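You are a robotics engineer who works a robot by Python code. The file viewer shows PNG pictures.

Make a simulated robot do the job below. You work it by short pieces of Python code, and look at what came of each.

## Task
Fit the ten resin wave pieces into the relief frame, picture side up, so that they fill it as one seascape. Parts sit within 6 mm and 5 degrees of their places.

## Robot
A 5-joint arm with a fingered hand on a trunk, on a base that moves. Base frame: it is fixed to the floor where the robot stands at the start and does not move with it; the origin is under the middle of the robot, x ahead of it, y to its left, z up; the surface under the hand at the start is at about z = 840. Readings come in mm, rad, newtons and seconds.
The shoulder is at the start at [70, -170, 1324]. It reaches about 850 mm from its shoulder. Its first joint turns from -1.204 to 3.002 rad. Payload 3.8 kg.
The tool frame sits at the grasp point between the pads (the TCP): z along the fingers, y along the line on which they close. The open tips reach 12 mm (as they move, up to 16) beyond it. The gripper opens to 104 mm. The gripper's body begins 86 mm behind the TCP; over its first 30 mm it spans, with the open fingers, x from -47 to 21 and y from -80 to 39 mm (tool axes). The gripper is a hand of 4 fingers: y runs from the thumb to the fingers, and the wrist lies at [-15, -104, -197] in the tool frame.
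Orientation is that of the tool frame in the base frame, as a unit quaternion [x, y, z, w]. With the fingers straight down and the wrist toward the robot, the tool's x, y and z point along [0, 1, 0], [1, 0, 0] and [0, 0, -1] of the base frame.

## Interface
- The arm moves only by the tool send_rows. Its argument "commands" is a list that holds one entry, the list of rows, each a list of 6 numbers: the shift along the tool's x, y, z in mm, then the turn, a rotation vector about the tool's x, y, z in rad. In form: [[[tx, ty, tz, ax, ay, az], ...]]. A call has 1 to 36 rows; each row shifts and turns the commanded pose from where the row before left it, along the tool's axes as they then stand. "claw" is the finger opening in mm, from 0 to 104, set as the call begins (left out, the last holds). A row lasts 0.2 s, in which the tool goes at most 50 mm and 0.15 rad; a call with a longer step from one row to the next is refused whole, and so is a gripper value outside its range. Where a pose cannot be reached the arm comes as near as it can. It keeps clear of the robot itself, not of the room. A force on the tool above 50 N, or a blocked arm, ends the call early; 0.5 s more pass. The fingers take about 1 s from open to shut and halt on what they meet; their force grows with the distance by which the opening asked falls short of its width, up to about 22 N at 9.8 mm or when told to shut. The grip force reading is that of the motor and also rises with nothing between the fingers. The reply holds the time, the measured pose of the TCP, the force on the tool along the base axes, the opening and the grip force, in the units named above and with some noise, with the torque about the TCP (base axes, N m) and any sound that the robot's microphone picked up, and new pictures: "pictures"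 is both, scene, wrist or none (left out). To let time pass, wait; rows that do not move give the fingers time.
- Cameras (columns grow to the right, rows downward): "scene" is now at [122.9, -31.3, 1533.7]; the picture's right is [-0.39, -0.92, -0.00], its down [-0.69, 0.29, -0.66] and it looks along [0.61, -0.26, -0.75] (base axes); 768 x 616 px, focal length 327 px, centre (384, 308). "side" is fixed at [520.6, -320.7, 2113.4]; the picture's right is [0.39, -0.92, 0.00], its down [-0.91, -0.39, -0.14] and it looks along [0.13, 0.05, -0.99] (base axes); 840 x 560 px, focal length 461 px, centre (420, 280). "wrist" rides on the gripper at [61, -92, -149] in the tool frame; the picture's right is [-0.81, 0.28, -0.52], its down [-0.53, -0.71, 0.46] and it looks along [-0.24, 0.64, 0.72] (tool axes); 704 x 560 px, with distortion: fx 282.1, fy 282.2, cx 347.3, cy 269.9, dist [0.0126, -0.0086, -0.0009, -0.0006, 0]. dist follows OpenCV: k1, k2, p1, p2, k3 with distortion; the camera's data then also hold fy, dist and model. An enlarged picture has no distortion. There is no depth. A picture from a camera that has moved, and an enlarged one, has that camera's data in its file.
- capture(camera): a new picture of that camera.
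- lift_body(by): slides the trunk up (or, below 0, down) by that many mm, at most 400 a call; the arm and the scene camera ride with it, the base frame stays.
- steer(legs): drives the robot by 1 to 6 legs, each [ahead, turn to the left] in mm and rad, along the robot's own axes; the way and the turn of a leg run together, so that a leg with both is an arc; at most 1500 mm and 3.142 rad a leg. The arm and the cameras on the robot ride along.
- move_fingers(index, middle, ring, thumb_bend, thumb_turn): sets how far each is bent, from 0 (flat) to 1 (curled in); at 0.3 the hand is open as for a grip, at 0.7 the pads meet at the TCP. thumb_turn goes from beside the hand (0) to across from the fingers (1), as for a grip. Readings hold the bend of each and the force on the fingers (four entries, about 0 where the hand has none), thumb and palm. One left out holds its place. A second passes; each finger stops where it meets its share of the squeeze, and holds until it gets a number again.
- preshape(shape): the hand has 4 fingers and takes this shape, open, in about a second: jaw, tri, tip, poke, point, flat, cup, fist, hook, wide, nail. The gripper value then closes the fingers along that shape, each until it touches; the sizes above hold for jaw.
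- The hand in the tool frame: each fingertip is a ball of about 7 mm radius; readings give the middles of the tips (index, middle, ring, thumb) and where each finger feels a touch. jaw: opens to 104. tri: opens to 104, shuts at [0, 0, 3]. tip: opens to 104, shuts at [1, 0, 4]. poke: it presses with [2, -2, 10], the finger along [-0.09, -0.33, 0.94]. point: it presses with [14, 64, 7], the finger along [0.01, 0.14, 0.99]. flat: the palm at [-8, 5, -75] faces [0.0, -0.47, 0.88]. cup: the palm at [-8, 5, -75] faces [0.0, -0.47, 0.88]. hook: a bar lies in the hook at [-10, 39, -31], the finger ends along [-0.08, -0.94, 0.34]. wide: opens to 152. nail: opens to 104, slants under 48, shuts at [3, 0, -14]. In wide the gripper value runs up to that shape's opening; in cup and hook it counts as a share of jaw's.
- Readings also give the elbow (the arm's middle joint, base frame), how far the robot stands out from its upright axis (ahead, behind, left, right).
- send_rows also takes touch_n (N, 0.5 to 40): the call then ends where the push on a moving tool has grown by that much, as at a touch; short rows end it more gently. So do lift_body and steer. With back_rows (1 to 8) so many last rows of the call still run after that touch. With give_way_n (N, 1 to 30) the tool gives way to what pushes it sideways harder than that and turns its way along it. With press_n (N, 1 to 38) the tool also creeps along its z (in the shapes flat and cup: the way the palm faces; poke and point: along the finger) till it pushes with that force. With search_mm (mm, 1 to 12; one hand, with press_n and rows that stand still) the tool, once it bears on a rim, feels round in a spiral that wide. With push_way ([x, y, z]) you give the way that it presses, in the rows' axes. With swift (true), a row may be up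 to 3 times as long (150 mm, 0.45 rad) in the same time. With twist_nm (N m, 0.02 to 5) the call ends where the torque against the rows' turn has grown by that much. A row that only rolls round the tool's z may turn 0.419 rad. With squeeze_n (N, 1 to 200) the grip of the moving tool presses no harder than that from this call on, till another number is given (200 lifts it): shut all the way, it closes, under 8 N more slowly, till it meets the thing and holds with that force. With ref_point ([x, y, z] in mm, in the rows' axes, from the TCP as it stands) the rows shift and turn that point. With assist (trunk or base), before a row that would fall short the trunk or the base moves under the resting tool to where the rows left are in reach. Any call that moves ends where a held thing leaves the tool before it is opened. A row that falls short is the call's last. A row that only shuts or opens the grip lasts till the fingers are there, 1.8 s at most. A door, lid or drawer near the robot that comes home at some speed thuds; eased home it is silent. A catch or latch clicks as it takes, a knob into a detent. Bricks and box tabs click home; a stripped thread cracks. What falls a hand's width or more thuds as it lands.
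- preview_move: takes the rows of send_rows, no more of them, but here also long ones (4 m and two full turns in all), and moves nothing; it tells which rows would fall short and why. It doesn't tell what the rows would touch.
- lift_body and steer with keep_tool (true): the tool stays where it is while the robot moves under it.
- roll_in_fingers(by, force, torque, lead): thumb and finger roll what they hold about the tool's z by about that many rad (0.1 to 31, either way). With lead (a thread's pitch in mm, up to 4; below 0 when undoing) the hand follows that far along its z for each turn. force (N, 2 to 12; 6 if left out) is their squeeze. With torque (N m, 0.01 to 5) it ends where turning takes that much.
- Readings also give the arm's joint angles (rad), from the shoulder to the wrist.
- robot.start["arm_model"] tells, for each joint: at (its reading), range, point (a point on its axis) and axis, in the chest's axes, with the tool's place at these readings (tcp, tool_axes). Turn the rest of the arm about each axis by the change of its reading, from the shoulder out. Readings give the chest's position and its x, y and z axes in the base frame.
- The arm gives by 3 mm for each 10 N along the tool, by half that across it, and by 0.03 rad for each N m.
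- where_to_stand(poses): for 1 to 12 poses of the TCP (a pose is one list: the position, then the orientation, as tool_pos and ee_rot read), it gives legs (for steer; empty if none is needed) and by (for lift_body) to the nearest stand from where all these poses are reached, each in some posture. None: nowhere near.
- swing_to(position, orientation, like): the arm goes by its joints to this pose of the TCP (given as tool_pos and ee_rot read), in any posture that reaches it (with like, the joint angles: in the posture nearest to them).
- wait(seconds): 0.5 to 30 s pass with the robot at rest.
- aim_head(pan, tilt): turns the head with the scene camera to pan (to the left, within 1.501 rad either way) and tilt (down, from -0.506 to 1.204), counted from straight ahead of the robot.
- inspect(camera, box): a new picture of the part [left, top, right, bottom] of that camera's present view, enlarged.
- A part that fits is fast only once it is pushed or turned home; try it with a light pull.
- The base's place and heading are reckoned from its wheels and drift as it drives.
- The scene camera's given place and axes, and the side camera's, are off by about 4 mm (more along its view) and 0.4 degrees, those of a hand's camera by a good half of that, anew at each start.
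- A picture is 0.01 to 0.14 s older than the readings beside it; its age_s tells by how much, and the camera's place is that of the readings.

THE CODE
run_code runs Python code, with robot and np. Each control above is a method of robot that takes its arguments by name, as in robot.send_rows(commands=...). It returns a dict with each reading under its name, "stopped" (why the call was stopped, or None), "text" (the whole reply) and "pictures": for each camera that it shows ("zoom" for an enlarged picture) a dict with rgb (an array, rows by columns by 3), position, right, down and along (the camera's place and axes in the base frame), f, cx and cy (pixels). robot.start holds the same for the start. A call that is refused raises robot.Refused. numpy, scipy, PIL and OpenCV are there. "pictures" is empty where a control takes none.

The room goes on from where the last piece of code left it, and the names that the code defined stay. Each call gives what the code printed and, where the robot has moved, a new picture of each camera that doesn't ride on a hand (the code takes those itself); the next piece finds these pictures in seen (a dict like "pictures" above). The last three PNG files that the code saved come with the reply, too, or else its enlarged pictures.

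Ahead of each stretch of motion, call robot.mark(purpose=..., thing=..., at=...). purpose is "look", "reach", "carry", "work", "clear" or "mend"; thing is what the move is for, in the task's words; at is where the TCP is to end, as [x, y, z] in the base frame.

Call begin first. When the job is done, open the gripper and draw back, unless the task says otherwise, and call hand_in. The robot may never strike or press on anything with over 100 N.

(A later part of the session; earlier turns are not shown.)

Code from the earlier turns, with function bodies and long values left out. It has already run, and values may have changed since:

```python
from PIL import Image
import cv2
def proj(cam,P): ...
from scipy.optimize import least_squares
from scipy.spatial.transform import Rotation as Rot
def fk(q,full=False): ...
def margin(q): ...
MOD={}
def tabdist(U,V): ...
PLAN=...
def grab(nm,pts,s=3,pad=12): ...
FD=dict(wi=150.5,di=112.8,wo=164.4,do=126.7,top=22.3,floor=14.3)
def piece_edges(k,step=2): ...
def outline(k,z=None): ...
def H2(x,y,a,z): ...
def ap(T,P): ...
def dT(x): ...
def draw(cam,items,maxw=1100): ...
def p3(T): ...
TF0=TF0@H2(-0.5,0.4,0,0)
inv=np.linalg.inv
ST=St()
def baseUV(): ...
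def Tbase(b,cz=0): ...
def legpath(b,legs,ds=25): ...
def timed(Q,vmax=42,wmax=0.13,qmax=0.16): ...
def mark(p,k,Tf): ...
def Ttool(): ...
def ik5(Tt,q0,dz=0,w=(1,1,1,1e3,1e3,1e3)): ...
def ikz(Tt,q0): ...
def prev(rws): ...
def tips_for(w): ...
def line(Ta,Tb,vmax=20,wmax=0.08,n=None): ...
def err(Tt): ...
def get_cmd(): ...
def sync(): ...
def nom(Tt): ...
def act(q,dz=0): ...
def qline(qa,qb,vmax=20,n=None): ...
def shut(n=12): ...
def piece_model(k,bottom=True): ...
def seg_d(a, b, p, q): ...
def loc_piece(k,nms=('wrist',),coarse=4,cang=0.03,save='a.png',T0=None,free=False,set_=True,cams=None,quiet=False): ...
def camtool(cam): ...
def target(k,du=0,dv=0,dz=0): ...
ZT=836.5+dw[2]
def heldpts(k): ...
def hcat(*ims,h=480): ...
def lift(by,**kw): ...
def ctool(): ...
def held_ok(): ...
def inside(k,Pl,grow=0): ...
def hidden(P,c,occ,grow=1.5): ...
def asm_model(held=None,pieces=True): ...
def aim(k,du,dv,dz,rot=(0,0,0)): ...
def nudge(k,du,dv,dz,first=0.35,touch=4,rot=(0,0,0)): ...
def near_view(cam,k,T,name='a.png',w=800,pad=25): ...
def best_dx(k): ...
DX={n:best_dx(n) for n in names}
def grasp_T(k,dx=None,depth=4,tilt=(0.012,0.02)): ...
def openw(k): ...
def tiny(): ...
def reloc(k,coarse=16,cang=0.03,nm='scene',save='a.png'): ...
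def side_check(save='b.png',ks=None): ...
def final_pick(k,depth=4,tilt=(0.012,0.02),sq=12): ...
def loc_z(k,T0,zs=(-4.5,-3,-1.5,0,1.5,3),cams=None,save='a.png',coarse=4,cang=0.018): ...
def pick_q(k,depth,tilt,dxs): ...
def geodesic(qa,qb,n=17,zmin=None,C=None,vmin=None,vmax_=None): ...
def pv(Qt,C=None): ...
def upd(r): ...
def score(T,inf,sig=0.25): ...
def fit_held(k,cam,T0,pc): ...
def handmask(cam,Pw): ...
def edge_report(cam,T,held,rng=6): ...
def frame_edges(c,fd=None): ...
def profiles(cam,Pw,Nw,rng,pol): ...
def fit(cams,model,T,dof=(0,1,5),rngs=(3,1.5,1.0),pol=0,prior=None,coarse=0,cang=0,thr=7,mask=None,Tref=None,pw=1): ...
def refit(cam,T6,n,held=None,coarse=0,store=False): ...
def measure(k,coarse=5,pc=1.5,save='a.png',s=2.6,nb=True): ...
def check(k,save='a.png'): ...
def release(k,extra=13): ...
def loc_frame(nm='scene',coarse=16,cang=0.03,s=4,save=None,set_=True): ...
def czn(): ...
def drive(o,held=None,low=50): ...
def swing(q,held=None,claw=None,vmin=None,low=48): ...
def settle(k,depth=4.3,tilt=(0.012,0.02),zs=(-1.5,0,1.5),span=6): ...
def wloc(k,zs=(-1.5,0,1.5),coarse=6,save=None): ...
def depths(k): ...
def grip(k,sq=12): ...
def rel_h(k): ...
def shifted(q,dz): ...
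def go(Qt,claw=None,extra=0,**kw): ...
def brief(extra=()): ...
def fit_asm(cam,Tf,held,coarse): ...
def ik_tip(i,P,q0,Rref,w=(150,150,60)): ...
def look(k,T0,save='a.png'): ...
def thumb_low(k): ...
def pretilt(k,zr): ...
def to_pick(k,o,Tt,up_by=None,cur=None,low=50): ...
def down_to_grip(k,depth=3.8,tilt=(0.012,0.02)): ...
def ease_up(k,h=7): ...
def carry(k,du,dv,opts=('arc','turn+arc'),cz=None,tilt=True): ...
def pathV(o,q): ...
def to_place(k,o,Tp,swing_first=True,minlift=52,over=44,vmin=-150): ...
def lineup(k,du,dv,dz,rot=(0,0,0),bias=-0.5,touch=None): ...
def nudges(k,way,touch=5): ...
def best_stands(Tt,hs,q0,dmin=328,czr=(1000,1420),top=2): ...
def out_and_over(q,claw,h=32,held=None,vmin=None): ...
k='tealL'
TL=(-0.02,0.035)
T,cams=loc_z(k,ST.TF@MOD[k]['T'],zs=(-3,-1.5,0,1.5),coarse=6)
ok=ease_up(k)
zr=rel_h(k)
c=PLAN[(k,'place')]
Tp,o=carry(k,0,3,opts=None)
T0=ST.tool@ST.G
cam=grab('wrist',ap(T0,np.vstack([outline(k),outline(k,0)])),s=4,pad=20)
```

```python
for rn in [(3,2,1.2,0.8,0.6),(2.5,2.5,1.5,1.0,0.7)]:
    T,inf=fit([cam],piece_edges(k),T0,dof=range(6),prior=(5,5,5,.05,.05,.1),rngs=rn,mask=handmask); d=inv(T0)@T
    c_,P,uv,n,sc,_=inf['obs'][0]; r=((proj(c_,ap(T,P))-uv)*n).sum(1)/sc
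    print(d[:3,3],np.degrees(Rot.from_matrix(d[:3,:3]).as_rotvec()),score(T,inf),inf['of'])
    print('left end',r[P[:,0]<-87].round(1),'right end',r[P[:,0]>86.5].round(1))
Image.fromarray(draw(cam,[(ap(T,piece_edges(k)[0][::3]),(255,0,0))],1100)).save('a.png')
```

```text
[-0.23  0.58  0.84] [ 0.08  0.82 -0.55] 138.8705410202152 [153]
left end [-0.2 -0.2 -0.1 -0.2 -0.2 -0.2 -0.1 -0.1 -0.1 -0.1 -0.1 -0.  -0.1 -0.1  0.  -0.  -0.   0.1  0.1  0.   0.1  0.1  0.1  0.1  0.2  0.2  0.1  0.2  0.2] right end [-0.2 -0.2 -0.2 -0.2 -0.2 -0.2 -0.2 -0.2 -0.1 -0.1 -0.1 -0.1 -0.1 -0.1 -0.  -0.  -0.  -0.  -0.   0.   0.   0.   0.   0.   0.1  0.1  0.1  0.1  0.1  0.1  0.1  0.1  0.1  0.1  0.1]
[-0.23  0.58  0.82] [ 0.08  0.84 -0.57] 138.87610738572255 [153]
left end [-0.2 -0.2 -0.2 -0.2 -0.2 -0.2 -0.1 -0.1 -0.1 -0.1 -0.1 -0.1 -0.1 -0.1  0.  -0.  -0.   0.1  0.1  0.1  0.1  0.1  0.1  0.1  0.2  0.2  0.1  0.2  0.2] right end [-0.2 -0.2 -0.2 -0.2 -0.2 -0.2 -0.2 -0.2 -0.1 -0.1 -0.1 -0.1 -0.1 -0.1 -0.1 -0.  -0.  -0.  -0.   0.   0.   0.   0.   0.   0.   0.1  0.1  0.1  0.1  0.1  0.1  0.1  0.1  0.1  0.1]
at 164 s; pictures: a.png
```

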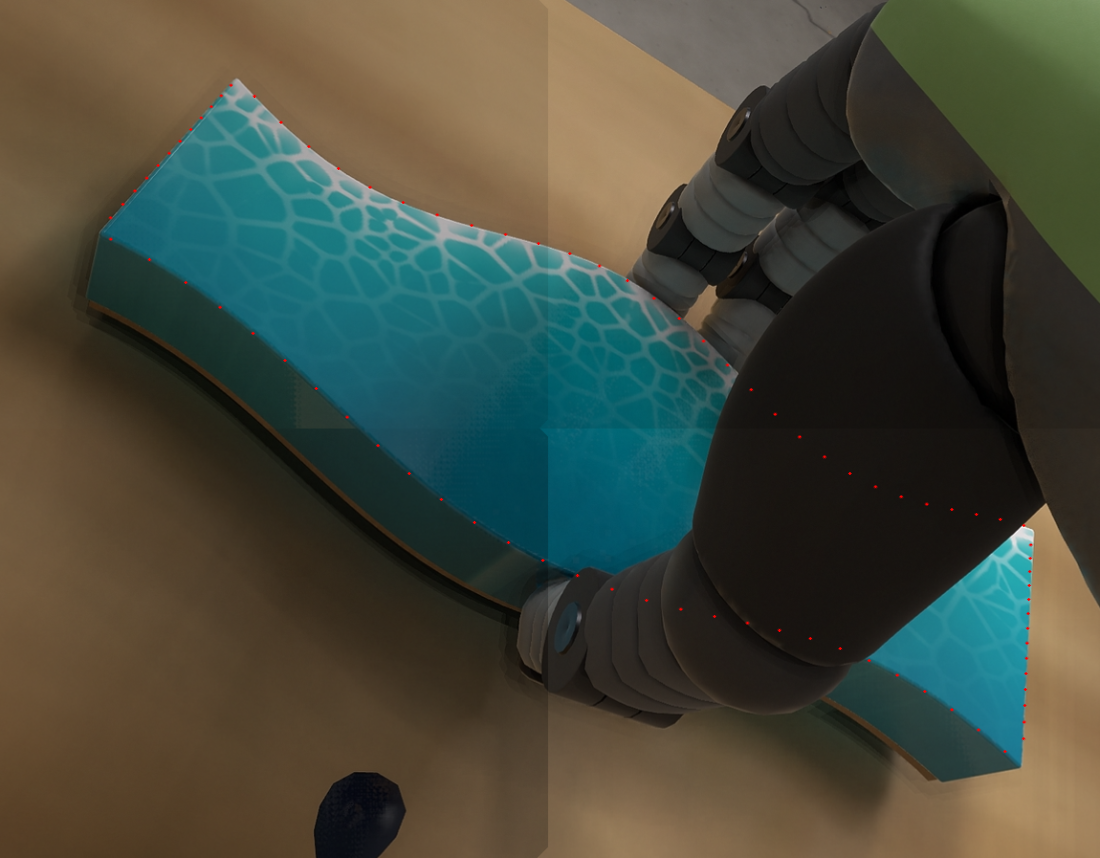

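```python
ST.G=inv(ST.tool)@T
def fit_held(k,cam,T0,pc):
    out=[]
    for z in ((0,-1.5,1.5) if pc>1.6 else (0,)):
        T,inf=fit([cam],piece_model(k),T0@H2(0,0,0,z),coarse=pc,cang=0.012*pc,rngs=(1.0,),mask=handmask)
        T,inf=fit([cam],piece_model(k),T,dof=range(6),prior=(5,5,1,.03,.03,.1),rngs=(1.4,1.0,0.8),mask=handmask)
        T,inf=fit([cam],piece_edges(k),T,dof=range(6),prior=(5,5,.6,.02,.02,.1),rngs=(0.8,0.6),mask=handmask); out.append((score(T,inf),T,inf))
    for Ts in (T0,max(out,key=lambda t:t[0])[1]):
        T,inf=fit([cam],piece_edges(k),Ts,dof=range(6),prior=(5,5,2,.03,.03,.1),rngs=(2.6,1.8,1.2,0.8,0.6),mask=handmask); out.append((score(T,inf),T,inf))
    out.sort(key=lambda t:-t[0]); s_,T,inf=out[0]; d=inv(T0)@T
    print(k,'in hand moved by',d[:3,3],np.degrees(Rot.from_matrix(d[:3,:3]).as_rotvec()),'score',[round(o_[0]) for o_ in out],'of',inf['of']); return T
print([None if t is None else ap(inv(ST.G),t).round(1).tolist() for t in ST.r['touch']], rel_h(k))
def pretilt(k,zr):
    m=MOD[k]; L=m['xs'][-1] if m['side'] else -m['xs'][0]; return (0,float(np.clip((zr-6.3)/L,0,0.1))*(1 if m['side'] else -1),0)
Tp,o=carry(k,0,3,opts=['arc'],tilt=False)
mark('carry',k,Tp)
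to_place(k,o,Tp,swing_first=True,minlift=52,over=46,vmin=-150)
```

```text
[[2.6, -27.4, 16.9], [-12.7, -23.3, 16.7], None, [-3.7, 27.6, 15.2]] 13.81723458592577
arc cost 3.3 [[399.6, 0.0147]] [ 292. -534.] 77.5 cz 1044 [-0.94  2.36  0.91  1.7   0.81] dmin 328
  release height 13.8 tilt -4.9
t 165.2  | tool [321.1 -80.3  98.8] yaw 178.5 | base [ 681. -623.] 76.6 cz 1090.0 | F [0.7, 0.2, -1.8] w 46.0 11.9
  swing rows 3 wall,low,shelf [244.  75. 170.] least V -81.0
t 166.3  | tool [330.  -80.3  95.6] yaw 180.0 | base [ 681. -623.] 76.6 cz 1090.0 | F [0.7, -0.4, -2.1] w 46.0 12.0
  drive: wall,low,shelf,table [161.  74. 116. 328.]
t 169.1  | tool [-75.7   0.1  95.4] yaw -179.1 | base [ 286. -532.] 78.0 cz 1090.0 | F [1.2, 0.2, -2.5] w 45.7 12.0
scene frame moved by [-0.17  6.19] -0.54 deg inl 170 [353]
tealL in hand moved by [0.35 0.34 0.42] [ 1.2  -0.94  0.33] score [123, 123, 122, 121, 105] of [152]
frame moved by [ 1.05 -0.49  3.02] [ 0.09 -0.04 -0.2 ] score [186, 134, 134, 'all', 242] of [558]
   aquaL off its place [0.71 0.53] 0.47 deg score 83 of 115 | before [0.17 1.11]
   tealS off its place [-0.09  2.16] -1.21 deg score 131 of 171 | before [-0.01  2.19]
>> tealL to its place: U -10.14 V -3.88 z 58.95 deg [ 0.79 -1.17  1.15]
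at 169 s; pictures: scene, side, a.png
```

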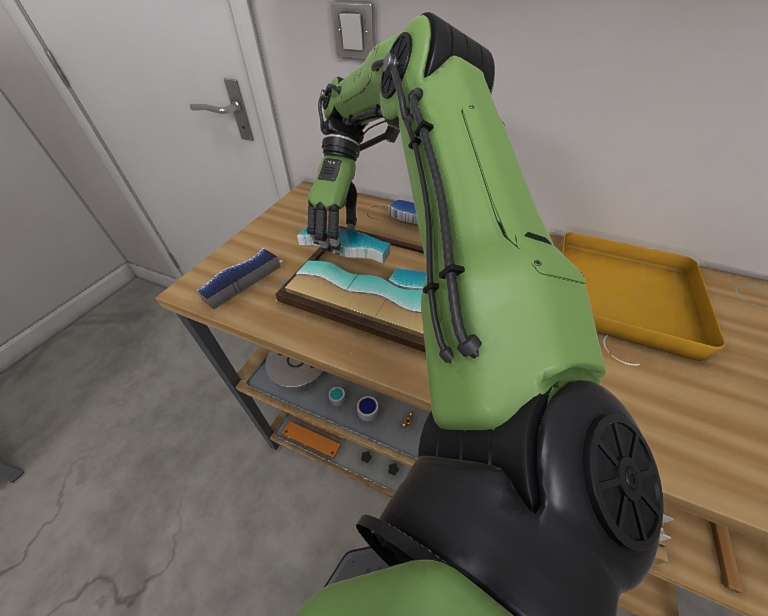

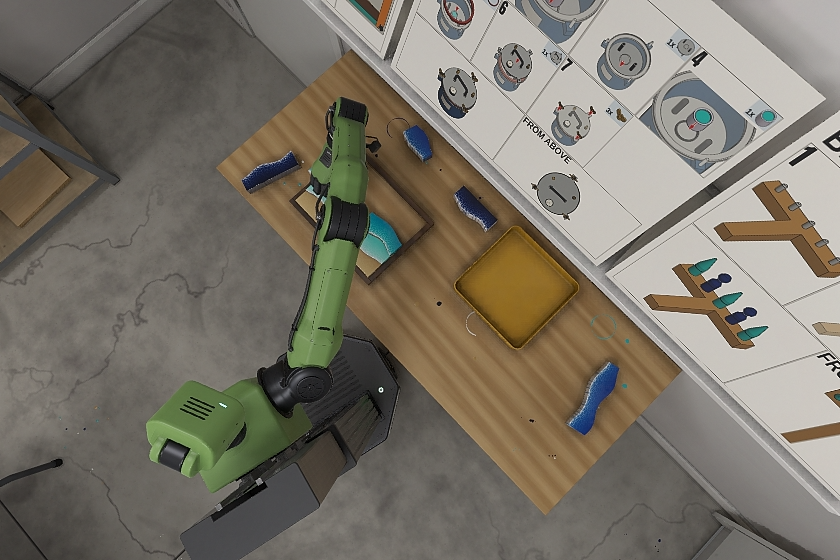

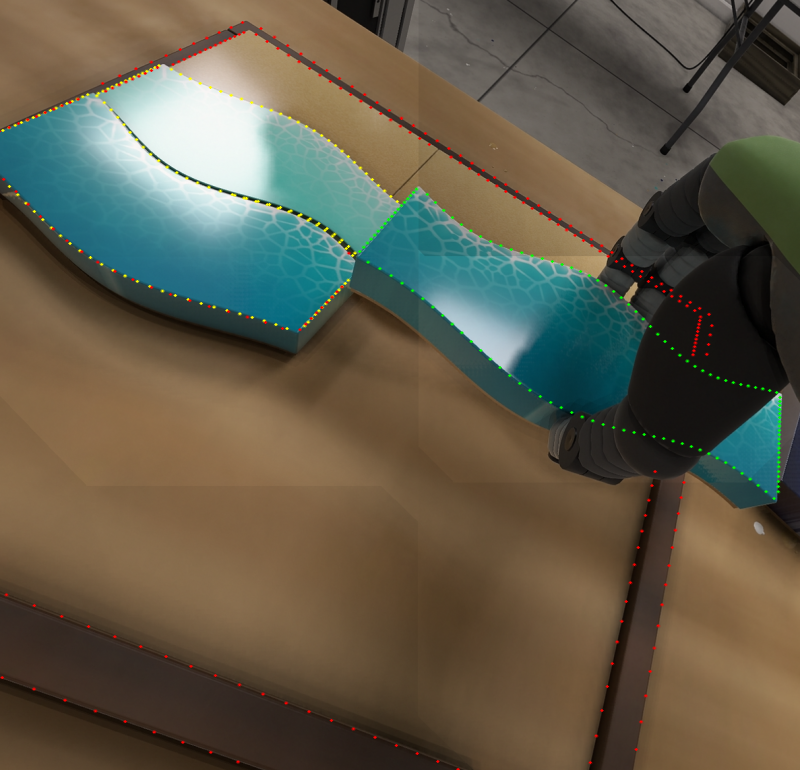

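```python
MOD['tealS']['T']=target('tealS',-0.05,2.2)@H2(0,0,np.radians(-1.4),0)
def lower_to(k,du,dv,dz,rot=(0,0,0)):
    sync(); Tp=aim(k,du,dv,dz,rot); q,d=ikz(nom(Tp),ST.qc); zz=ST.rel[2,3]-FD['floor']+act(q)[2,3]-Ttool()[2,3]; print('  exact: height after arm %.1f trunk %.1f'%(zz,d),q)
    if abs(d)<14:
        w=(1,1,1,200,200,300); q1,e1=ik5(nom(aim(k,du,dv+0.3,max(dz+14,MOD[k]['h']+7),rot)),ST.qc,w=w); q2,e2=ik5(nom(Tp),q1,w=w); print('  left',e1[:3],e2[:3],np.degrees(e2[3:]))
        go(timed(np.vstack([ST.qc,q1,q2]),vmax=14,wmax=.04))
    else:
        assert zz>MOD[k]['h']+5; go(qline(ST.qc,q,vmax=12)); lift(d-0.3)
def tipsF(): return (ap(inv(ST.TF)@ST.tool,ST.r['fingertips'])-[0,0,FD['floor']]).round(1)
def ends(k):
    m=MOD[k]; c=np.array([[m['xs'][e],m[s][e],0] for e in(0,-1) for s in('lo','hi')]); print('  bottom corners',(ap(ST.rel,c)-[0,0,FD['floor']]).round(1).tolist())
lower_to(k,-2.5,4,15.5); measure(k); print(tipsF()); ends(k)
```

```text
exact: height after arm 47.9 trunk -32.3 [-0.94  2.32  0.91  1.68  0.79]
t 170.1  | tool [-67.1   0.7  81.5] yaw -179.5 | base [ 292. -534.] 78.6 cz 1090.0 | F [-0.2, 0.3, -2.0] w 45.7 12.2
t 171.1  | tool [-67.1   0.9  50.9] yaw -179.4 | base [ 292. -534.] 78.7 cz 1057.0 | F [0.1, -0.2, -1.7] w 45.7 11.6
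tealL in hand moved by [ 0.07 -0.37 -0.32] [-0.64  0.14 -0.25] score [119, 115, 113] of [152]
frame moved by [0.95 0.52 0.98] [ 0.05 -0.01 -0.01] score [94, 94, 94, 'all', 194] of [461]
   aquaS off its place [-0.54 -0.36] 0.78 deg score 38 of 40 | before [-1.   0.9]
   aquaL off its place [0.58 0.93] 0.25 deg score 144 of 175 | before [0.17 1.11]
   tealS off its place [-0.07  1.97] -1.62 deg score 83 of 141 | before [-0.05  2.2 ]
>> tealL to its place: U -2.10 V 2.27 z 15.96 deg [-0.57  0.13 -0.25]
[[-61.6 -30.8  33.9]
 [-78.8 -27.   32.7]
 [-96.3 -23.5  35.2]
 [-67.3  33.3  30.7]]
  bottom corners [[-151.7, -26.6, 16.4], [-151.5, 21.3, 16.0], [22.3, -20.7, 16.0], [22.5, 17.5, 15.6]]
at 171 s; pictures: scene, side, a.png
```

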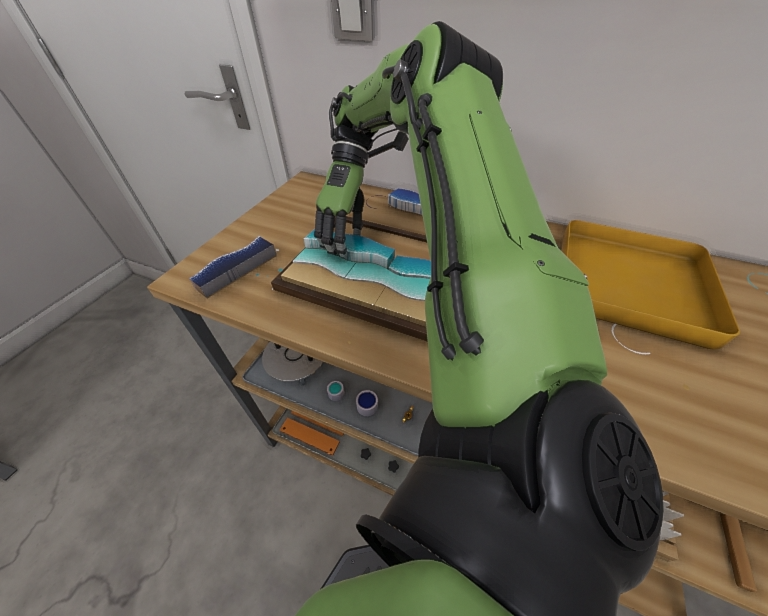

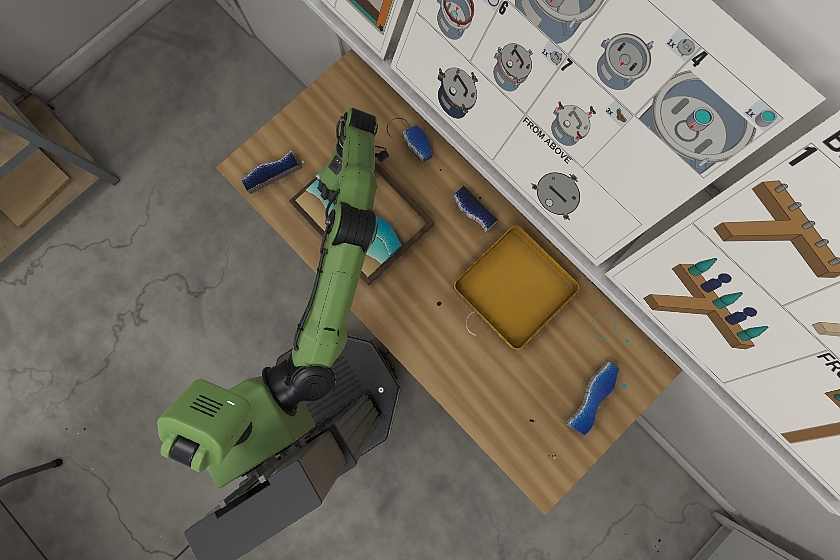

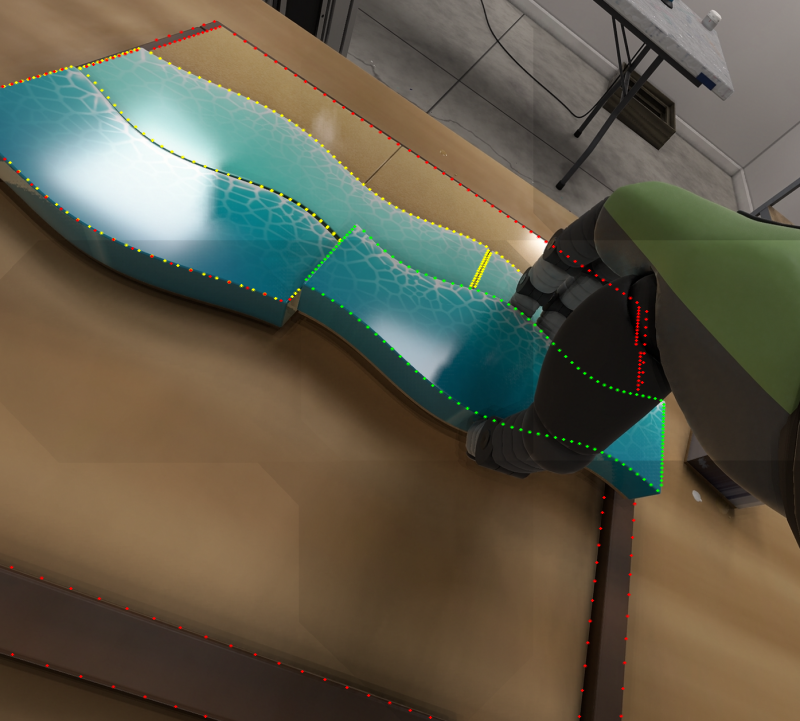

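```python
nudges(k,[(1.0,2.0,14.6,(0,-0.01,0)),(0.7,1.0,13.3,(0,-0.083,0))],touch=4); ST.useasm=False; measure(k); print(tipsF()); ends(k)
```

```text
left over [-0.7  0.3 -0.1] [-0.8 -0.1 -0. ]
  left over [ 0.2 -0.1  0. ] [0.2 0.  0. ]
t 172.4  | tool [-66.9  -2.4  46. ] yaw -179.3 | base [ 291. -534.] 78.7 cz 1057.0 | F [-0.3, 0.7, 0.1] w 45.8 12.1
   [6.7, 6.7, 0.0, 0.1, 11.3, 0.0]
tealL in hand moved by [-0.29 -1.36 -1.79] [-0.06  3.08 -1.59] score [123, 123, 119] of [155]
frame moved by [-0.83 -0.86 -1.27] [-0.   -0.    0.26] score [122, 122, 118] of [304]
   aquaS off its place [-0.71 -0.93] 0.75 deg score 33 of 36 | before [-1.   0.9]
   aquaL off its place [ 0.91 -0.02] -0.10 deg score 133 of 171 | before [0.17 1.11]
   tealS off its place [1.01 1.29] -0.61 deg score 105 of 149 | before [-0.05  2.2 ]
>> tealL to its place: U 1.27 V -0.57 z 11.88 deg [ 0.19 -1.43 -1.78]
[[-59.5 -32.5  31.4]
 [-76.5 -28.7  28.9]
 [-94.1 -25.3  29.9]
 [-65.   32.7  28.9]]
  bottom corners [[-149.0, -27.1, 9.6], [-147.5, 20.8, 9.8], [25.0, -25.8, 14.0], [26.2, 12.3, 14.1]]
at 172 s; pictures: scene, side, a.png
```

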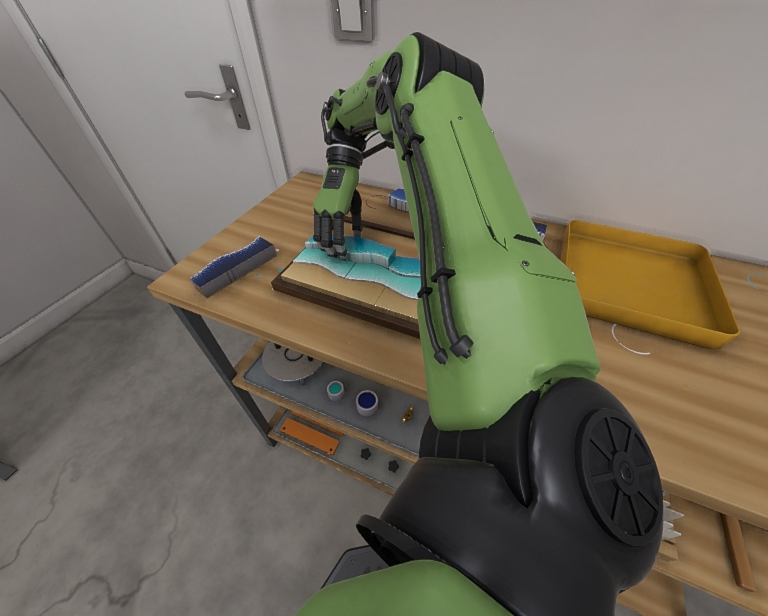

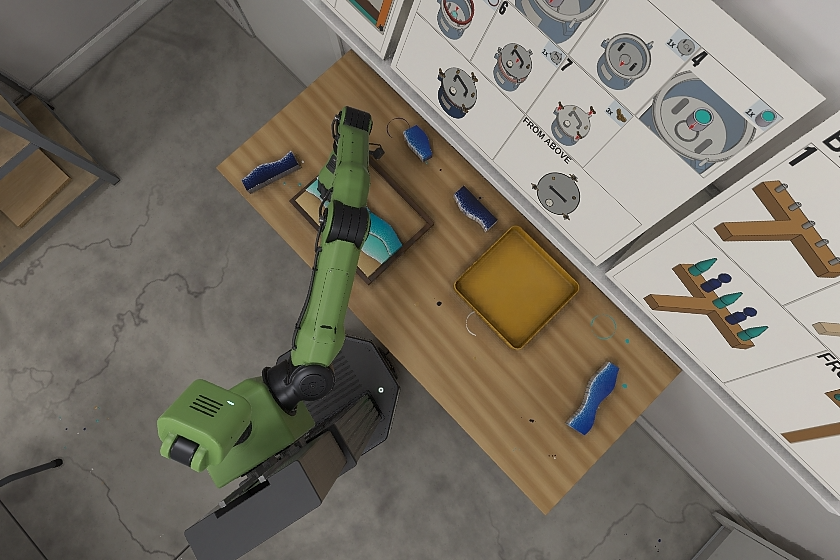

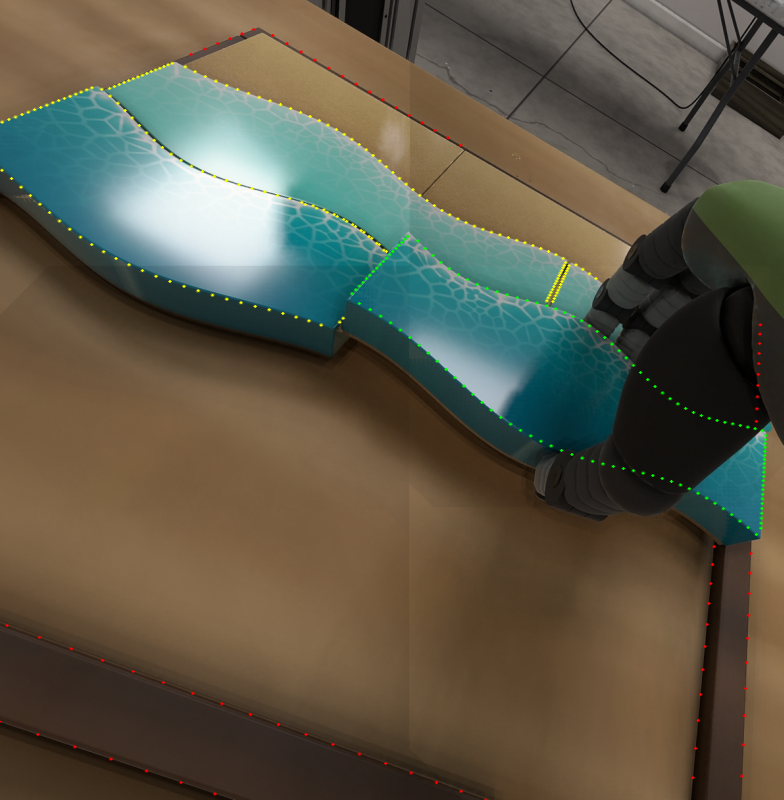

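```python
m=MOD[k]; Tw=ST.T6@ST.rel
def corner_view(nm,Tp_,Tf,P,name,s=6,pad=22):
    cam=grab(nm,ap(Tp_,P),s=s,pad=pad)
    ys=np.arange(-60,60,2.); rim=np.c_[np.full_like(ys,-FD['wi']),ys,np.full_like(ys,FD['top'])]
    ye=np.arange(m['lo'][0],m['hi'][0]+.1,2.); e0=np.c_[np.full_like(ye,m['xs'][0]),ye,0*ye]; e1=e0+[0,0,m['h']]
    ob=outline(k,0)[::2]
    c2=dict(cam); c2['rgb']=(255*(cam['rgb']/255.)**.6).astype(np.uint8)
    a=draw(c2,[(ap(Tf,rim),(255,0,0)),(ap(Tp_,e1),(0,255,0)),(ap(Tp_,ob),(255,255,0))],600); b=cv2.resize(c2['rgb'],a.shape[1::-1])
    Image.fromarray(np.hstack([a,b])).save(name)
corner_view('wrist',Tw,ST.T6,np.array([[m['xs'][0],m['hi'][0],0],[m['xs'][0],m['hi'][0],m['h']],[m['xs'][0]+20,m['hi'][0],0]]),'a.png')
cam=grab('scene',ap(Tw,np.array([[m['xs'][0],m['lo'][0],0],[m['xs'][0],m['hi'][0],m['h']],[m['xs'][0]+40,m['lo'][0],0]])),s=6,pad=25); Image.fromarray(cv2.resize((255*(cam['rgb']/255.)**.7).astype(np.uint8),None,fx=1.6,fy=1.6)).save('b.png')
print(ST.r['touch'],ST.r['fingertips'])
```

```text
[[6.9, 25.6, 3.4], [-11.2, 22.8, 5.7], None, [1.6, -28.8, 2.9]] [[6.0, 31.1, 3.8], [-11.2, 27.1, 4.0], [-28.5, 23.6, 0.6], [1.1, -34.1, 2.6]]
at 172 s; pictures: a.png, b.png
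```

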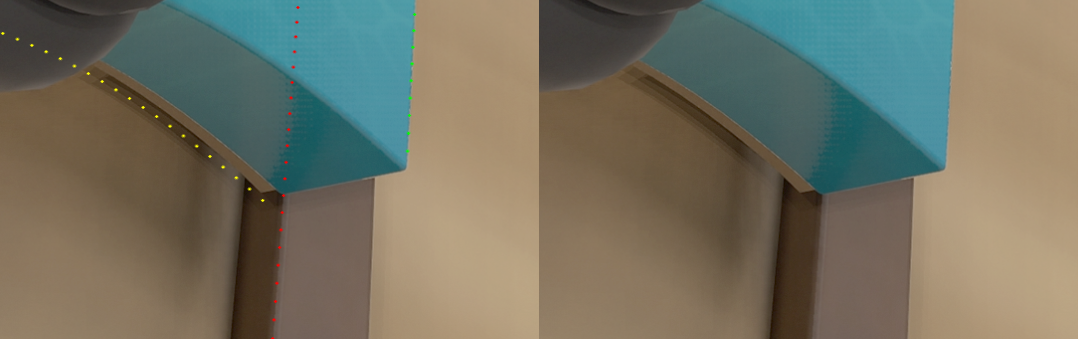

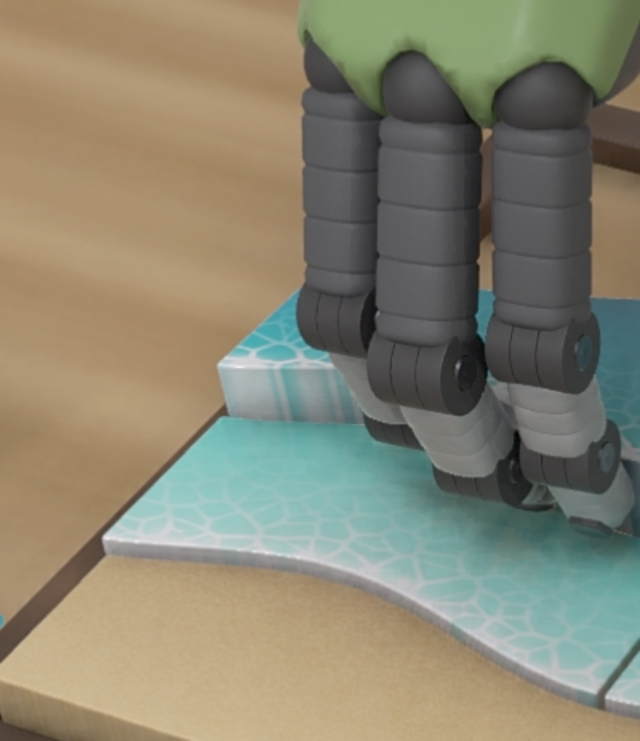

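```python
MOD['tealS']['T']=target('tealS',1.0,1.6)@H2(0,0,np.radians(-0.7),0)
release(k)
```

```text
t 173.7  | tool [-66.2  -1.1  46.8] yaw -179.6 | base [ 290. -535.] 78.5 cz 1057.0 | F [0.1, 0.1, -0.1] w 62.1 0.2
    finger forces [0.1, 0.1, 0.0, 0.1, 0.0, 0.1]
frame moved by [-0.08 -0.04  0.02] [120, 120, 120] [302]
>> tealL flat off its place [0.61 1.09 0.  ] [ 0.    0.   -0.92] score 95 [170]
>> tealL free off its place [0.43 1.97 0.75] [ 1.44  0.05 -1.14] score 131 [170]
at 174 s; pictures: scene, side, a.png
```

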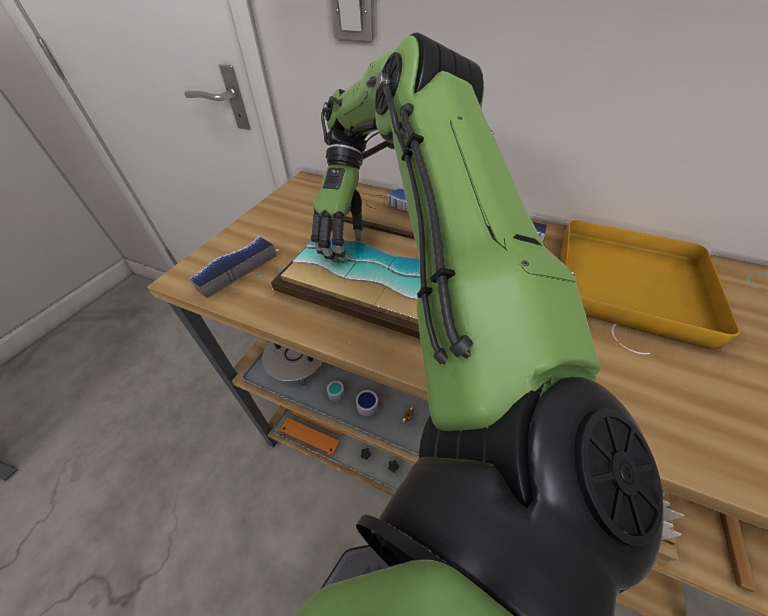

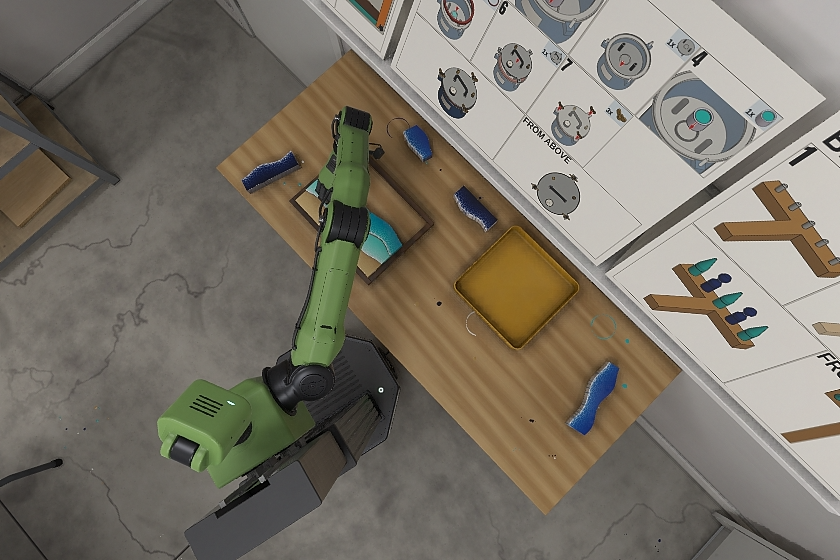

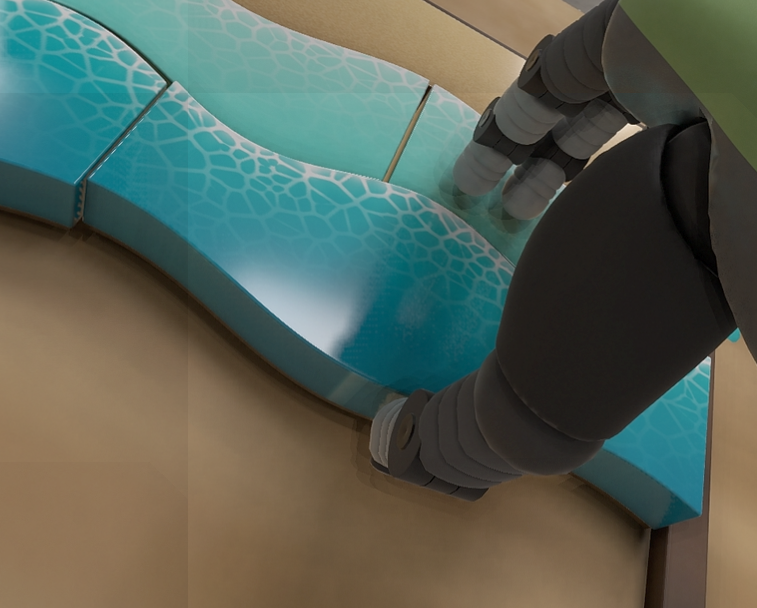

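```python
MOD['tealL']['T']=target('tealL',0.6,1.3)@H2(0,0,np.radians(-1.0),0)
cur=k; k='blueS'; m=MOD[k]; print(p3(m['T']),m['xs'][[0,-1]],m['side'],openw(k))
for x in range(-20,41,5): print(x, np.interp(x,m['xs'],m['lo']).round(1), np.interp(x,m['xs'],m['hi']).round(1), np.degrees(np.arctan((np.interp(x+1,m['xs'],m['lo'])-np.interp(x-1,m['xs'],m['lo']))/2)).round(0), np.degrees(np.arctan((np.interp(x+1,m['xs'],m['hi'])-np.interp(x-1,m['xs'],m['hi']))/2)).round(0))
TL=(0.012,0.02); G=grasp_T(k,depth=4.2,tilt=TL); print(G[:3,3],(m['h']-ap(G,tips_for(DX[k][2]))[:,2]).round(1)); Tt=m['T']@G; print(Tt)
print(PLAN[(k,'pick')])
for s in best_stands(Tt,(60,65,70,75,80,85),PLAN[(k,'pick')][11:16],czr=(1150,1350),top=14): print(s)
tiny()
```

```text
[-39.49 258.45  -0.26] [-46.08  52.92] 0 74.0
-20 -28.0 26.3 -1.0 15.0
-15 -27.9 27.4 2.0 11.0
-10 -27.6 28.2 6.0 6.0
-5 -26.9 28.4 9.0 0.0
0 -26.0 28.2 12.0 -5.0
5 -24.8 27.6 14.0 -9.0
10 -23.5 26.6 16.0 -13.0
15 -22.0 25.3 17.0 -16.0
20 -20.6 23.8 16.0 -18.0
25 -19.2 22.1 15.0 -19.0
30 -18.0 20.5 12.0 -18.0
35 -17.1 18.9 9.0 -17.0
40 -16.3 17.5 7.0 -13.0
[ 0.    1.21 24.78] [6.6 6.8 3.2 4.2]
[[ -0.97   0.25  -0.02 -39.18]
 [  0.25   0.97  -0.01 259.62]
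 [  0.02  -0.01  -1.    24.78]
 [  0.     0.     0.     1.  ]]
[ 172.87 -533.12    1.14 1289.4     2.15  -80.    525.   -630.   -421.2     2.83    0.44    0.63    0.7     0.79   -1.18    1.04]
(np.float64(0.6), 60, 164, -534, np.int64(1200), array([ 0.73,  0.67,  0.99, -1.41,  0.93]))
(np.float64(0.6), 60, 160, -534, np.int64(1225), array([ 0.7 ,  0.66,  0.95, -1.35,  0.95]))
(np.float64(0.57), 60, 154, -559, np.int64(1150), array([ 0.86,  0.71,  0.92, -1.44,  0.84]))
(np.float64(0.56), 60, 154, -534, np.int64(1250), array([ 0.67,  0.66,  0.91, -1.28,  0.97]))
(np.float64(0.56), 65, 207, -534, np.int64(1175), array([ 0.78,  0.72,  0.95, -1.45,  0.95]))
(np.float64(0.56), 65, 204, -534, np.int64(1200), array([ 0.75,  0.71,  0.91, -1.39,  0.97]))
(np.float64(0.54), 60, 167, -534, np.int64(1175), array([ 0.76,  0.68,  1.03, -1.47,  0.91]))
(np.float64(0.53), 60, 153, -559, np.int64(1175), array([ 0.83,  0.7 ,  0.88, -1.38,  0.86]))
(np.float64(0.53), 70, 245, -534, np.int64(1150), array([ 0.83,  0.78,  0.9 , -1.48,  0.96]))
(np.float64(0.52), 65, 200, -534, np.int64(1225), array([ 0.72,  0.7 ,  0.87, -1.33,  0.99]))
(np.float64(0.51), 70, 244, -534, np.int64(1175), array([ 0.8 ,  0.77,  0.86, -1.42,  0.99]))
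(np.float64(0.5), 60, 146, -534, np.int64(1275), array([ 0.65,  0.65,  0.85, -1.21,  0.99]))
(np.float64(0.5), 65, 207, -534, np.int64(1150), array([ 0.81,  0.73,  0.99, -1.51,  0.93]))
(np.float64(0.5), 65, 191, -559, np.int64(1150), array([ 0.87,  0.76,  0.85, -1.41,  0.88]))
at 174 s; pictures: a.png
```

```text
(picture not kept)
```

```python
sync()
for TL in [(0.012,0.02),(0.03,0.02),(0.0,0.0)]:
    G=grasp_T(k,depth=4.2,tilt=TL); Tt=m['T']@G
    try:
        q,dz=ikz(Tt,np.array([0.85,0.85,0.8,-1.45,1.0])); print(TL,q,czn()+dz,(m['h']-ap(G,tips_for(DX[k][2]))[:,2]).round(1))
    except AssertionError as e: print('no',e)
Tp=target(k,0,2,11)@dT(np.r_[0,0,0,0,-0.1,0])@grasp_T(k,depth=4.2,tilt=(0.012,0.02)); print(PLAN[(k,'place')])
for s in best_stands(Tp,(70,75,80,85,90,95),PLAN[(k,'place')][11:16],czr=(1150,1400),top=16): print(s)
try:
    q,dz=ikz(Tp,PLAN[(k,'place')][11:16]); print('here',q,czn()+dz)
except AssertionError as e: print('no',e)
tiny()
```

```text
(0.012, 0.02) [ 0.96  0.93  0.84 -1.58  0.91] 1070.4661933167044 [6.6 6.8 3.2 4.2]
(0.03, 0.02) [ 0.99  0.93  0.82 -1.58  0.9 ] 1068.1163433314478 [7.8 8.  4.4 4.2]
(0.0, 0.0) [ 0.9   0.91  0.81 -1.52  0.95] 1107.503141029355 [5.9 5.7 1.8 4.2]
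[ 399.77 -544.07    1.66 1378.5     0.47  -95.    450.   -630.   -488.8     1.77    0.5     0.42    0.7     0.85   -1.23    1.37]
(np.float64(0.66), 85, 299, -584, np.int64(1375), array([ 0.36,  0.67,  1.01, -1.31,  1.23]))
(np.float64(0.65), 80, 251, -584, np.int64(1375), array([ 0.29,  0.65,  1.17, -1.36,  1.21]))
(np.float64(0.63), 85, 312, -584, np.int64(1350), array([ 0.4 ,  0.68,  1.04, -1.37,  1.2 ]))
(np.float64(0.62), 75, 201, -584, np.int64(1375), array([ 0.21,  0.63,  1.3 , -1.39,  1.19]))
(np.float64(0.62), 85, 295, -559, np.int64(1375), array([ 0.29,  0.66,  1.14, -1.39,  1.27]))
(np.float64(0.62), 90, 354, -559, np.int64(1350), array([ 0.42,  0.7 ,  0.99, -1.39,  1.26]))
(np.float64(0.61), 70, 151, -584, np.int64(1375), array([ 0.15,  0.62,  1.41, -1.4 ,  1.15]))
(np.float64(0.61), 90, 342, -559, np.int64(1375), array([ 0.38,  0.69,  0.96, -1.33,  1.28]))
(np.float64(0.6), 90, 338, -534, np.int64(1375), array([ 0.32,  0.67,  1.09, -1.41,  1.33]))
(np.float64(0.58), 80, 265, -584, np.int64(1350), array([ 0.33,  0.66,  1.2 , -1.42,  1.18]))
(np.float64(0.58), 80, 243, -559, np.int64(1375), array([ 0.21,  0.64,  1.3 , -1.43,  1.26]))
(np.float64(0.58), 90, 373, -584, np.int64(1300), array([ 0.55,  0.74,  0.93, -1.42,  1.16]))
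(np.float64(0.57), 85, 323, -584, np.int64(1325), array([ 0.44,  0.69,  1.07, -1.43,  1.18]))
(np.float64(0.57), 95, 396, -534, np.int64(1350), array([ 0.45,  0.71,  0.92, -1.39,  1.3 ]))
(np.float64(0.56), 70, 138, -559, np.int64(1375), array([ 0.07,  0.62,  1.54, -1.45,  1.2 ]))
(np.float64(0.56), 75, 190, -559, np.int64(1375), array([ 0.13,  0.63,  1.43, -1.45,  1.23]))
no 6.526478714790019
at 174 s; pictures: scene, side, a.png
```

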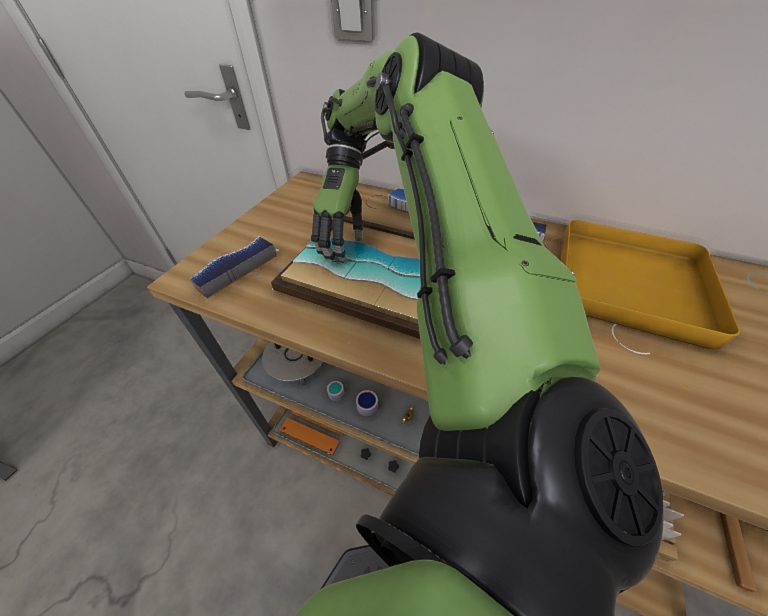

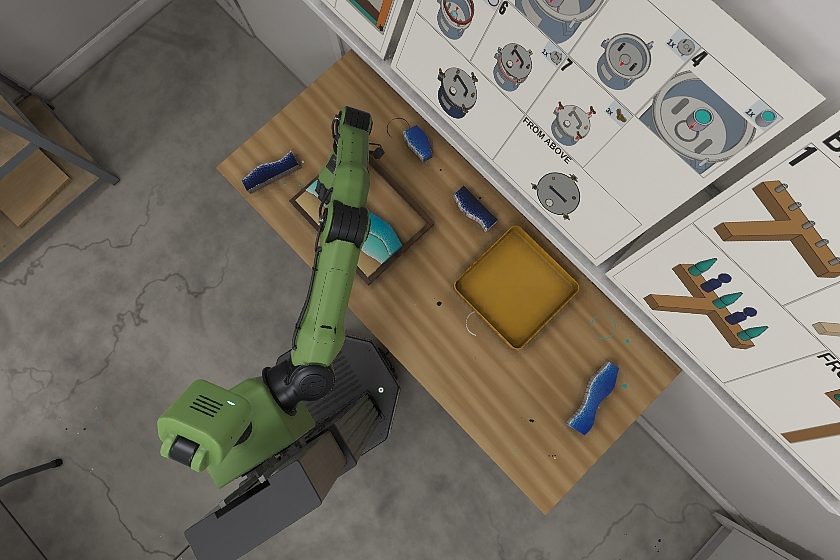

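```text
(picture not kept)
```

```python
TL=(0.0,0.02); G=grasp_T(k,depth=4.4,tilt=TL); print((m['h']-ap(G,tips_for(DX[k][2]))[:,2]).round(1)); Tt=m['T']@G
Tp=target(k,0,2,11)@dT(np.r_[0,0,0,0,-0.1,0])@G
def solve_at(b,Tt,q0,cz0):
    def rs(x):
        T=inv(Tbase(b,x[5]))@Tt; p,R=fk(x[:5]); return np.r_[p-T[:3,3],Rot.from_matrix(R.T@T[:3,:3]).as_rotvec()*300]
    so=least_squares(rs,np.r_[q0,cz0],x_scale=[1,1,1,1,1,300]); return so.cost,so.x[:5].round(2),round(so.x[5])
b0=baseUV()
for a,t in [(0,0),(0,-.1),(0,-.2),(30,0),(60,0),(-40,0),(0,.1),(0,.2),(-50,-.1),(-50,.1)]:
    b=legpath(b0,[[a,t]])[-1]; print((a,t),b.round(2),round(tabdist(b[0],b[1])))
    for nm,T_,q0,c0 in(('pick',Tt,[.8,.8,.85,-1.4,.95],1180),('place',Tp,[.55,.75,1.3,-1.7,1.05],1200),('place',Tp,[.3,.67,1.1,-1.35,1.25],1380)):
        s=solve_at(b,T_,np.array(q0),c0)
        if s[0]<.01: print('    ',nm,s[1:],round(margin(s[1]),2))
tiny()
```

```text
[6.  6.1 2.5 4.4]
(0, 0) [ 289.69 -534.52    1.37] 329
     pick (array([ 0.79,  0.83,  0.59, -1.21,  1.07]), 1224) 0.56
(0, -0.1) [ 289.69 -534.52    1.27] 329
(0, -0.2) [ 289.69 -534.52    1.17] 329
(30, 0) [ 260.29 -528.51    1.37] 322
     pick (array([ 0.72,  0.8 ,  0.41, -0.98,  1.14]), 1307) 0.38
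     place (array([ 0.3 ,  0.66,  1.62, -1.8 ,  1.18]), 1263) 0.21
     place (array([ 0.3 ,  0.66,  1.62, -1.8 ,  1.18]), 1263) 0.21
(60, 0) [ 230.9  -522.51    1.37] 316
     pick (array([ 0.69,  0.78,  0.27, -0.82,  1.16]), 1354) 0.24
     place (array([ 0.15,  0.65,  1.6 , -1.66,  1.27]), 1325) 0.35
     place (array([ 0.15,  0.65,  1.6 , -1.66,  1.27]), 1325) 0.35
(-40, 0) [ 328.88 -542.52    1.37] 337
(0, 0.1) [ 289.69 -534.52    1.47] 329
     pick (array([ 0.82,  0.88,  0.25, -0.94,  1.1 ]), 1279) 0.22
     place (array([ 0.24,  0.66,  1.36, -1.55,  1.29]), 1343) 0.46
     place (array([ 0.24,  0.66,  1.36, -1.55,  1.29]), 1343) 0.46
(0, 0.2) [ 289.69 -534.52    1.57] 329
     pick (array([ 0.9 ,  0.98, -0.01, -0.78,  1.07]), 1279) -0.04
     place (array([ 0.17,  0.66,  1.08, -1.27,  1.42]), 1433) 0.74
     place (array([ 0.17,  0.66,  1.08, -1.27,  1.42]), 1433) 0.74
(-50, -0.1) [ 338.1  -546.95    1.27] 342
(-50, 0.1) [ 339.09 -542.06    1.47] 337
at 174 s; pictures: a.png
```

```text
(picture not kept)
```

```python
pts=np.array([[6,y,z] for y in range(20,81,10) for z in range(-70,11,10)],float)
cam=grab('wrist',ap(ST.tool,pts),s=5,pad=10); c2=dict(cam); c2['rgb']=(255*(cam['rgb']/255.)**.6).astype(np.uint8)
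it=[(ap(ST.tool,np.array([[6,y,z] for z in range(-70,11,3)],float)),col) for y,col in((40,(0,255,0)),(50,(255,255,0)),(60,(255,0,0)),(70,(0,0,255)))]
Image.fromarray(draw(c2,it,700)).save('a.png'); print(ST.r['fingertips'])
us=np.arange(-200,200,8.)
cam=grab('side',ap(TF0,np.array([[-200,220,0],[200,220,0],[200,360,0],[-200,360,0]])),s=6,pad=4)
Image.fromarray(draw(cam,[(ap(TF0,np.c_[us,0*us+v,0*us]),col) for v,col in((323,(255,255,0)),(333,(255,0,0)),(343,(0,0,255)))],800)).save('b.png')
cam=grab('scene',ap(ST.TF,np.array([[-350,220,0],[100,220,0],[100,360,0],[-350,360,0]])),s=6,pad=8); us=np.arange(-400,200,8.)
Image.fromarray(draw(cam,[(ap(ST.TF,np.c_[us,0*us+v,0*us]),col) for v,col in((323,(255,255,0)),(333,(255,0,0)),(343,(0,0,255)))],800)).save('c.png')
```

```text
[[5.1, 38.7, 2.9], [-10.7, 39.8, 3.0], [-27.9, 38.3, 0.3], [0.5, -38.9, 2.9]]
at 174 s; pictures: a.png, b.png, c.png
```

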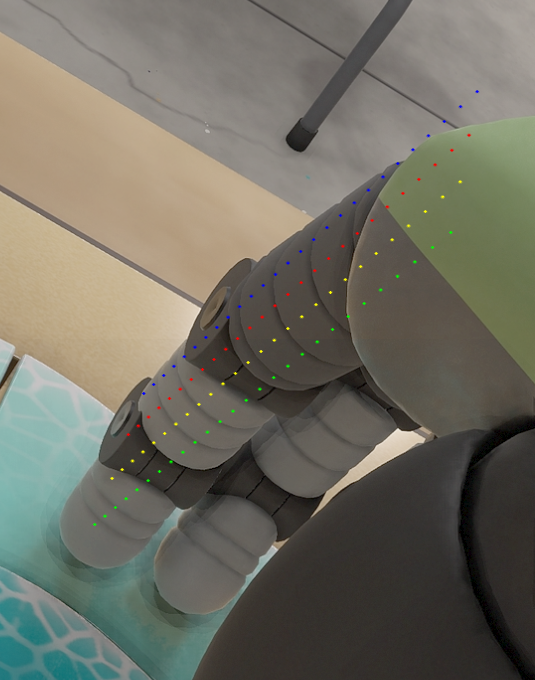

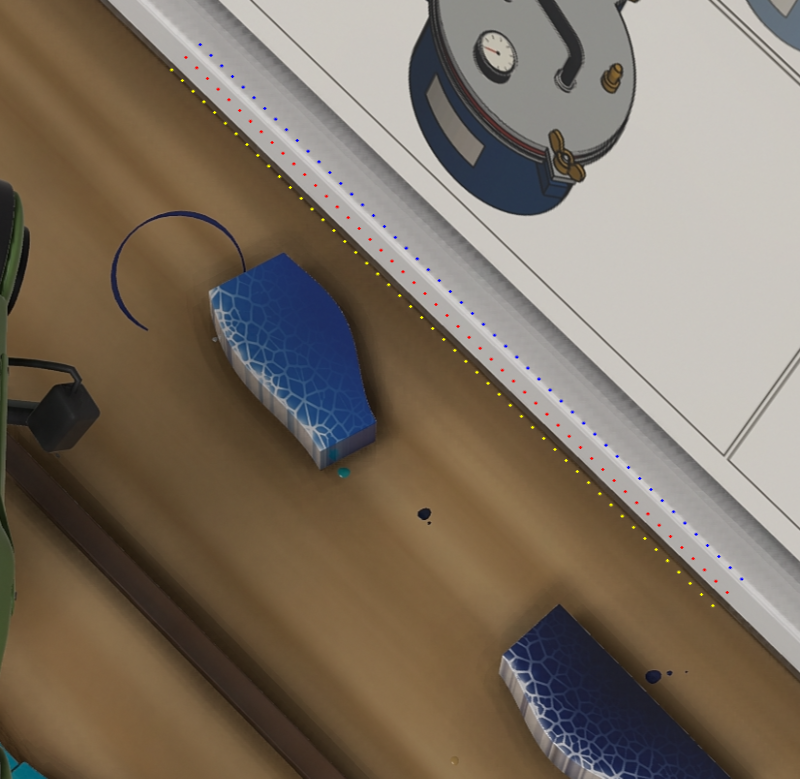

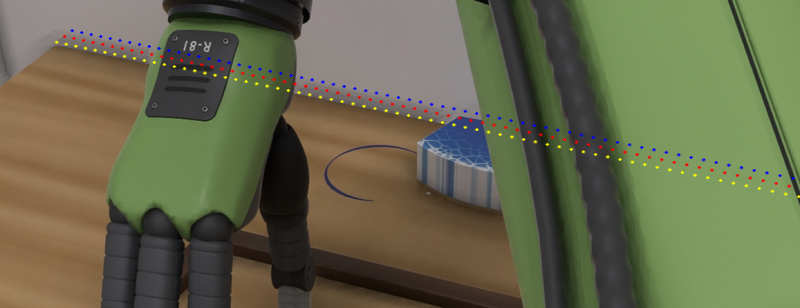

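```python
cam=grab('wrist',ap(ST.tool,pts),s=5,pad=10); sc=cam['rgb'].shape[1]/535.; print(cam['rgb'].shape)
def ray(cam,u,v): d=cam['along']+cam['right']*(u-cam['cx'])/cam['f']+cam['down']*(v-cam['cy'])/cam['f']; return cam['position'],d
for nm,(u,v) in dict(PIP=(213,306),DIP=(124,420)).items():
    p,d=ray(cam,u*sc,v*sc); Ti=inv(ST.tool); p=ap(Ti,p); d=Ti[:3,:3]@d
    print(nm,[(p+d*(x-p[0])/d[0]).round(1) for x in(13,14.5,16)])
us=np.arange(-1300,1600,25.)
cam=grab('scene',ap(ST.TF,np.array([[-1200,300,-840],[-500,300,-840],[-1200,400,-400],[-500,400,-400]])),s=4,pad=20)
Image.fromarray(draw(cam,[(ap(ST.TF,np.c_[us,0*us+v,0*us-ZT]),col) for v,col in((313,(255,255,0)),(333,(255,0,0)),(353,(0,0,255)),(373,(0,255,0)))],800)).save('a.png')
cam=grab('side',ap(TF0,np.array([[900,250,-840],[1600,250,-840],[900,400,-400],[1600,400,-600]])),s=5,pad=20)
Image.fromarray(draw(cam,[(ap(TF0,np.c_[us,0*us+v,0*us-ZT]),col) for v,col in((313,(255,255,0)),(333,(255,0,0)),(353,(0,0,255)),(373,(0,255,0)))],800)).save('b.png')
```

```text
(680, 535, 3)
PIP [array([ 13. ,  58. , -25.9]), array([ 14.5,  53.5, -29.7]), array([ 16. ,  49. , -33.4])]
DIP [array([13. , 47.2, -7.4]), array([ 14.5,  43. , -11.7]), array([ 16. ,  38.7, -15.9])]
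at 174 s; pictures: a.png, b.png
```

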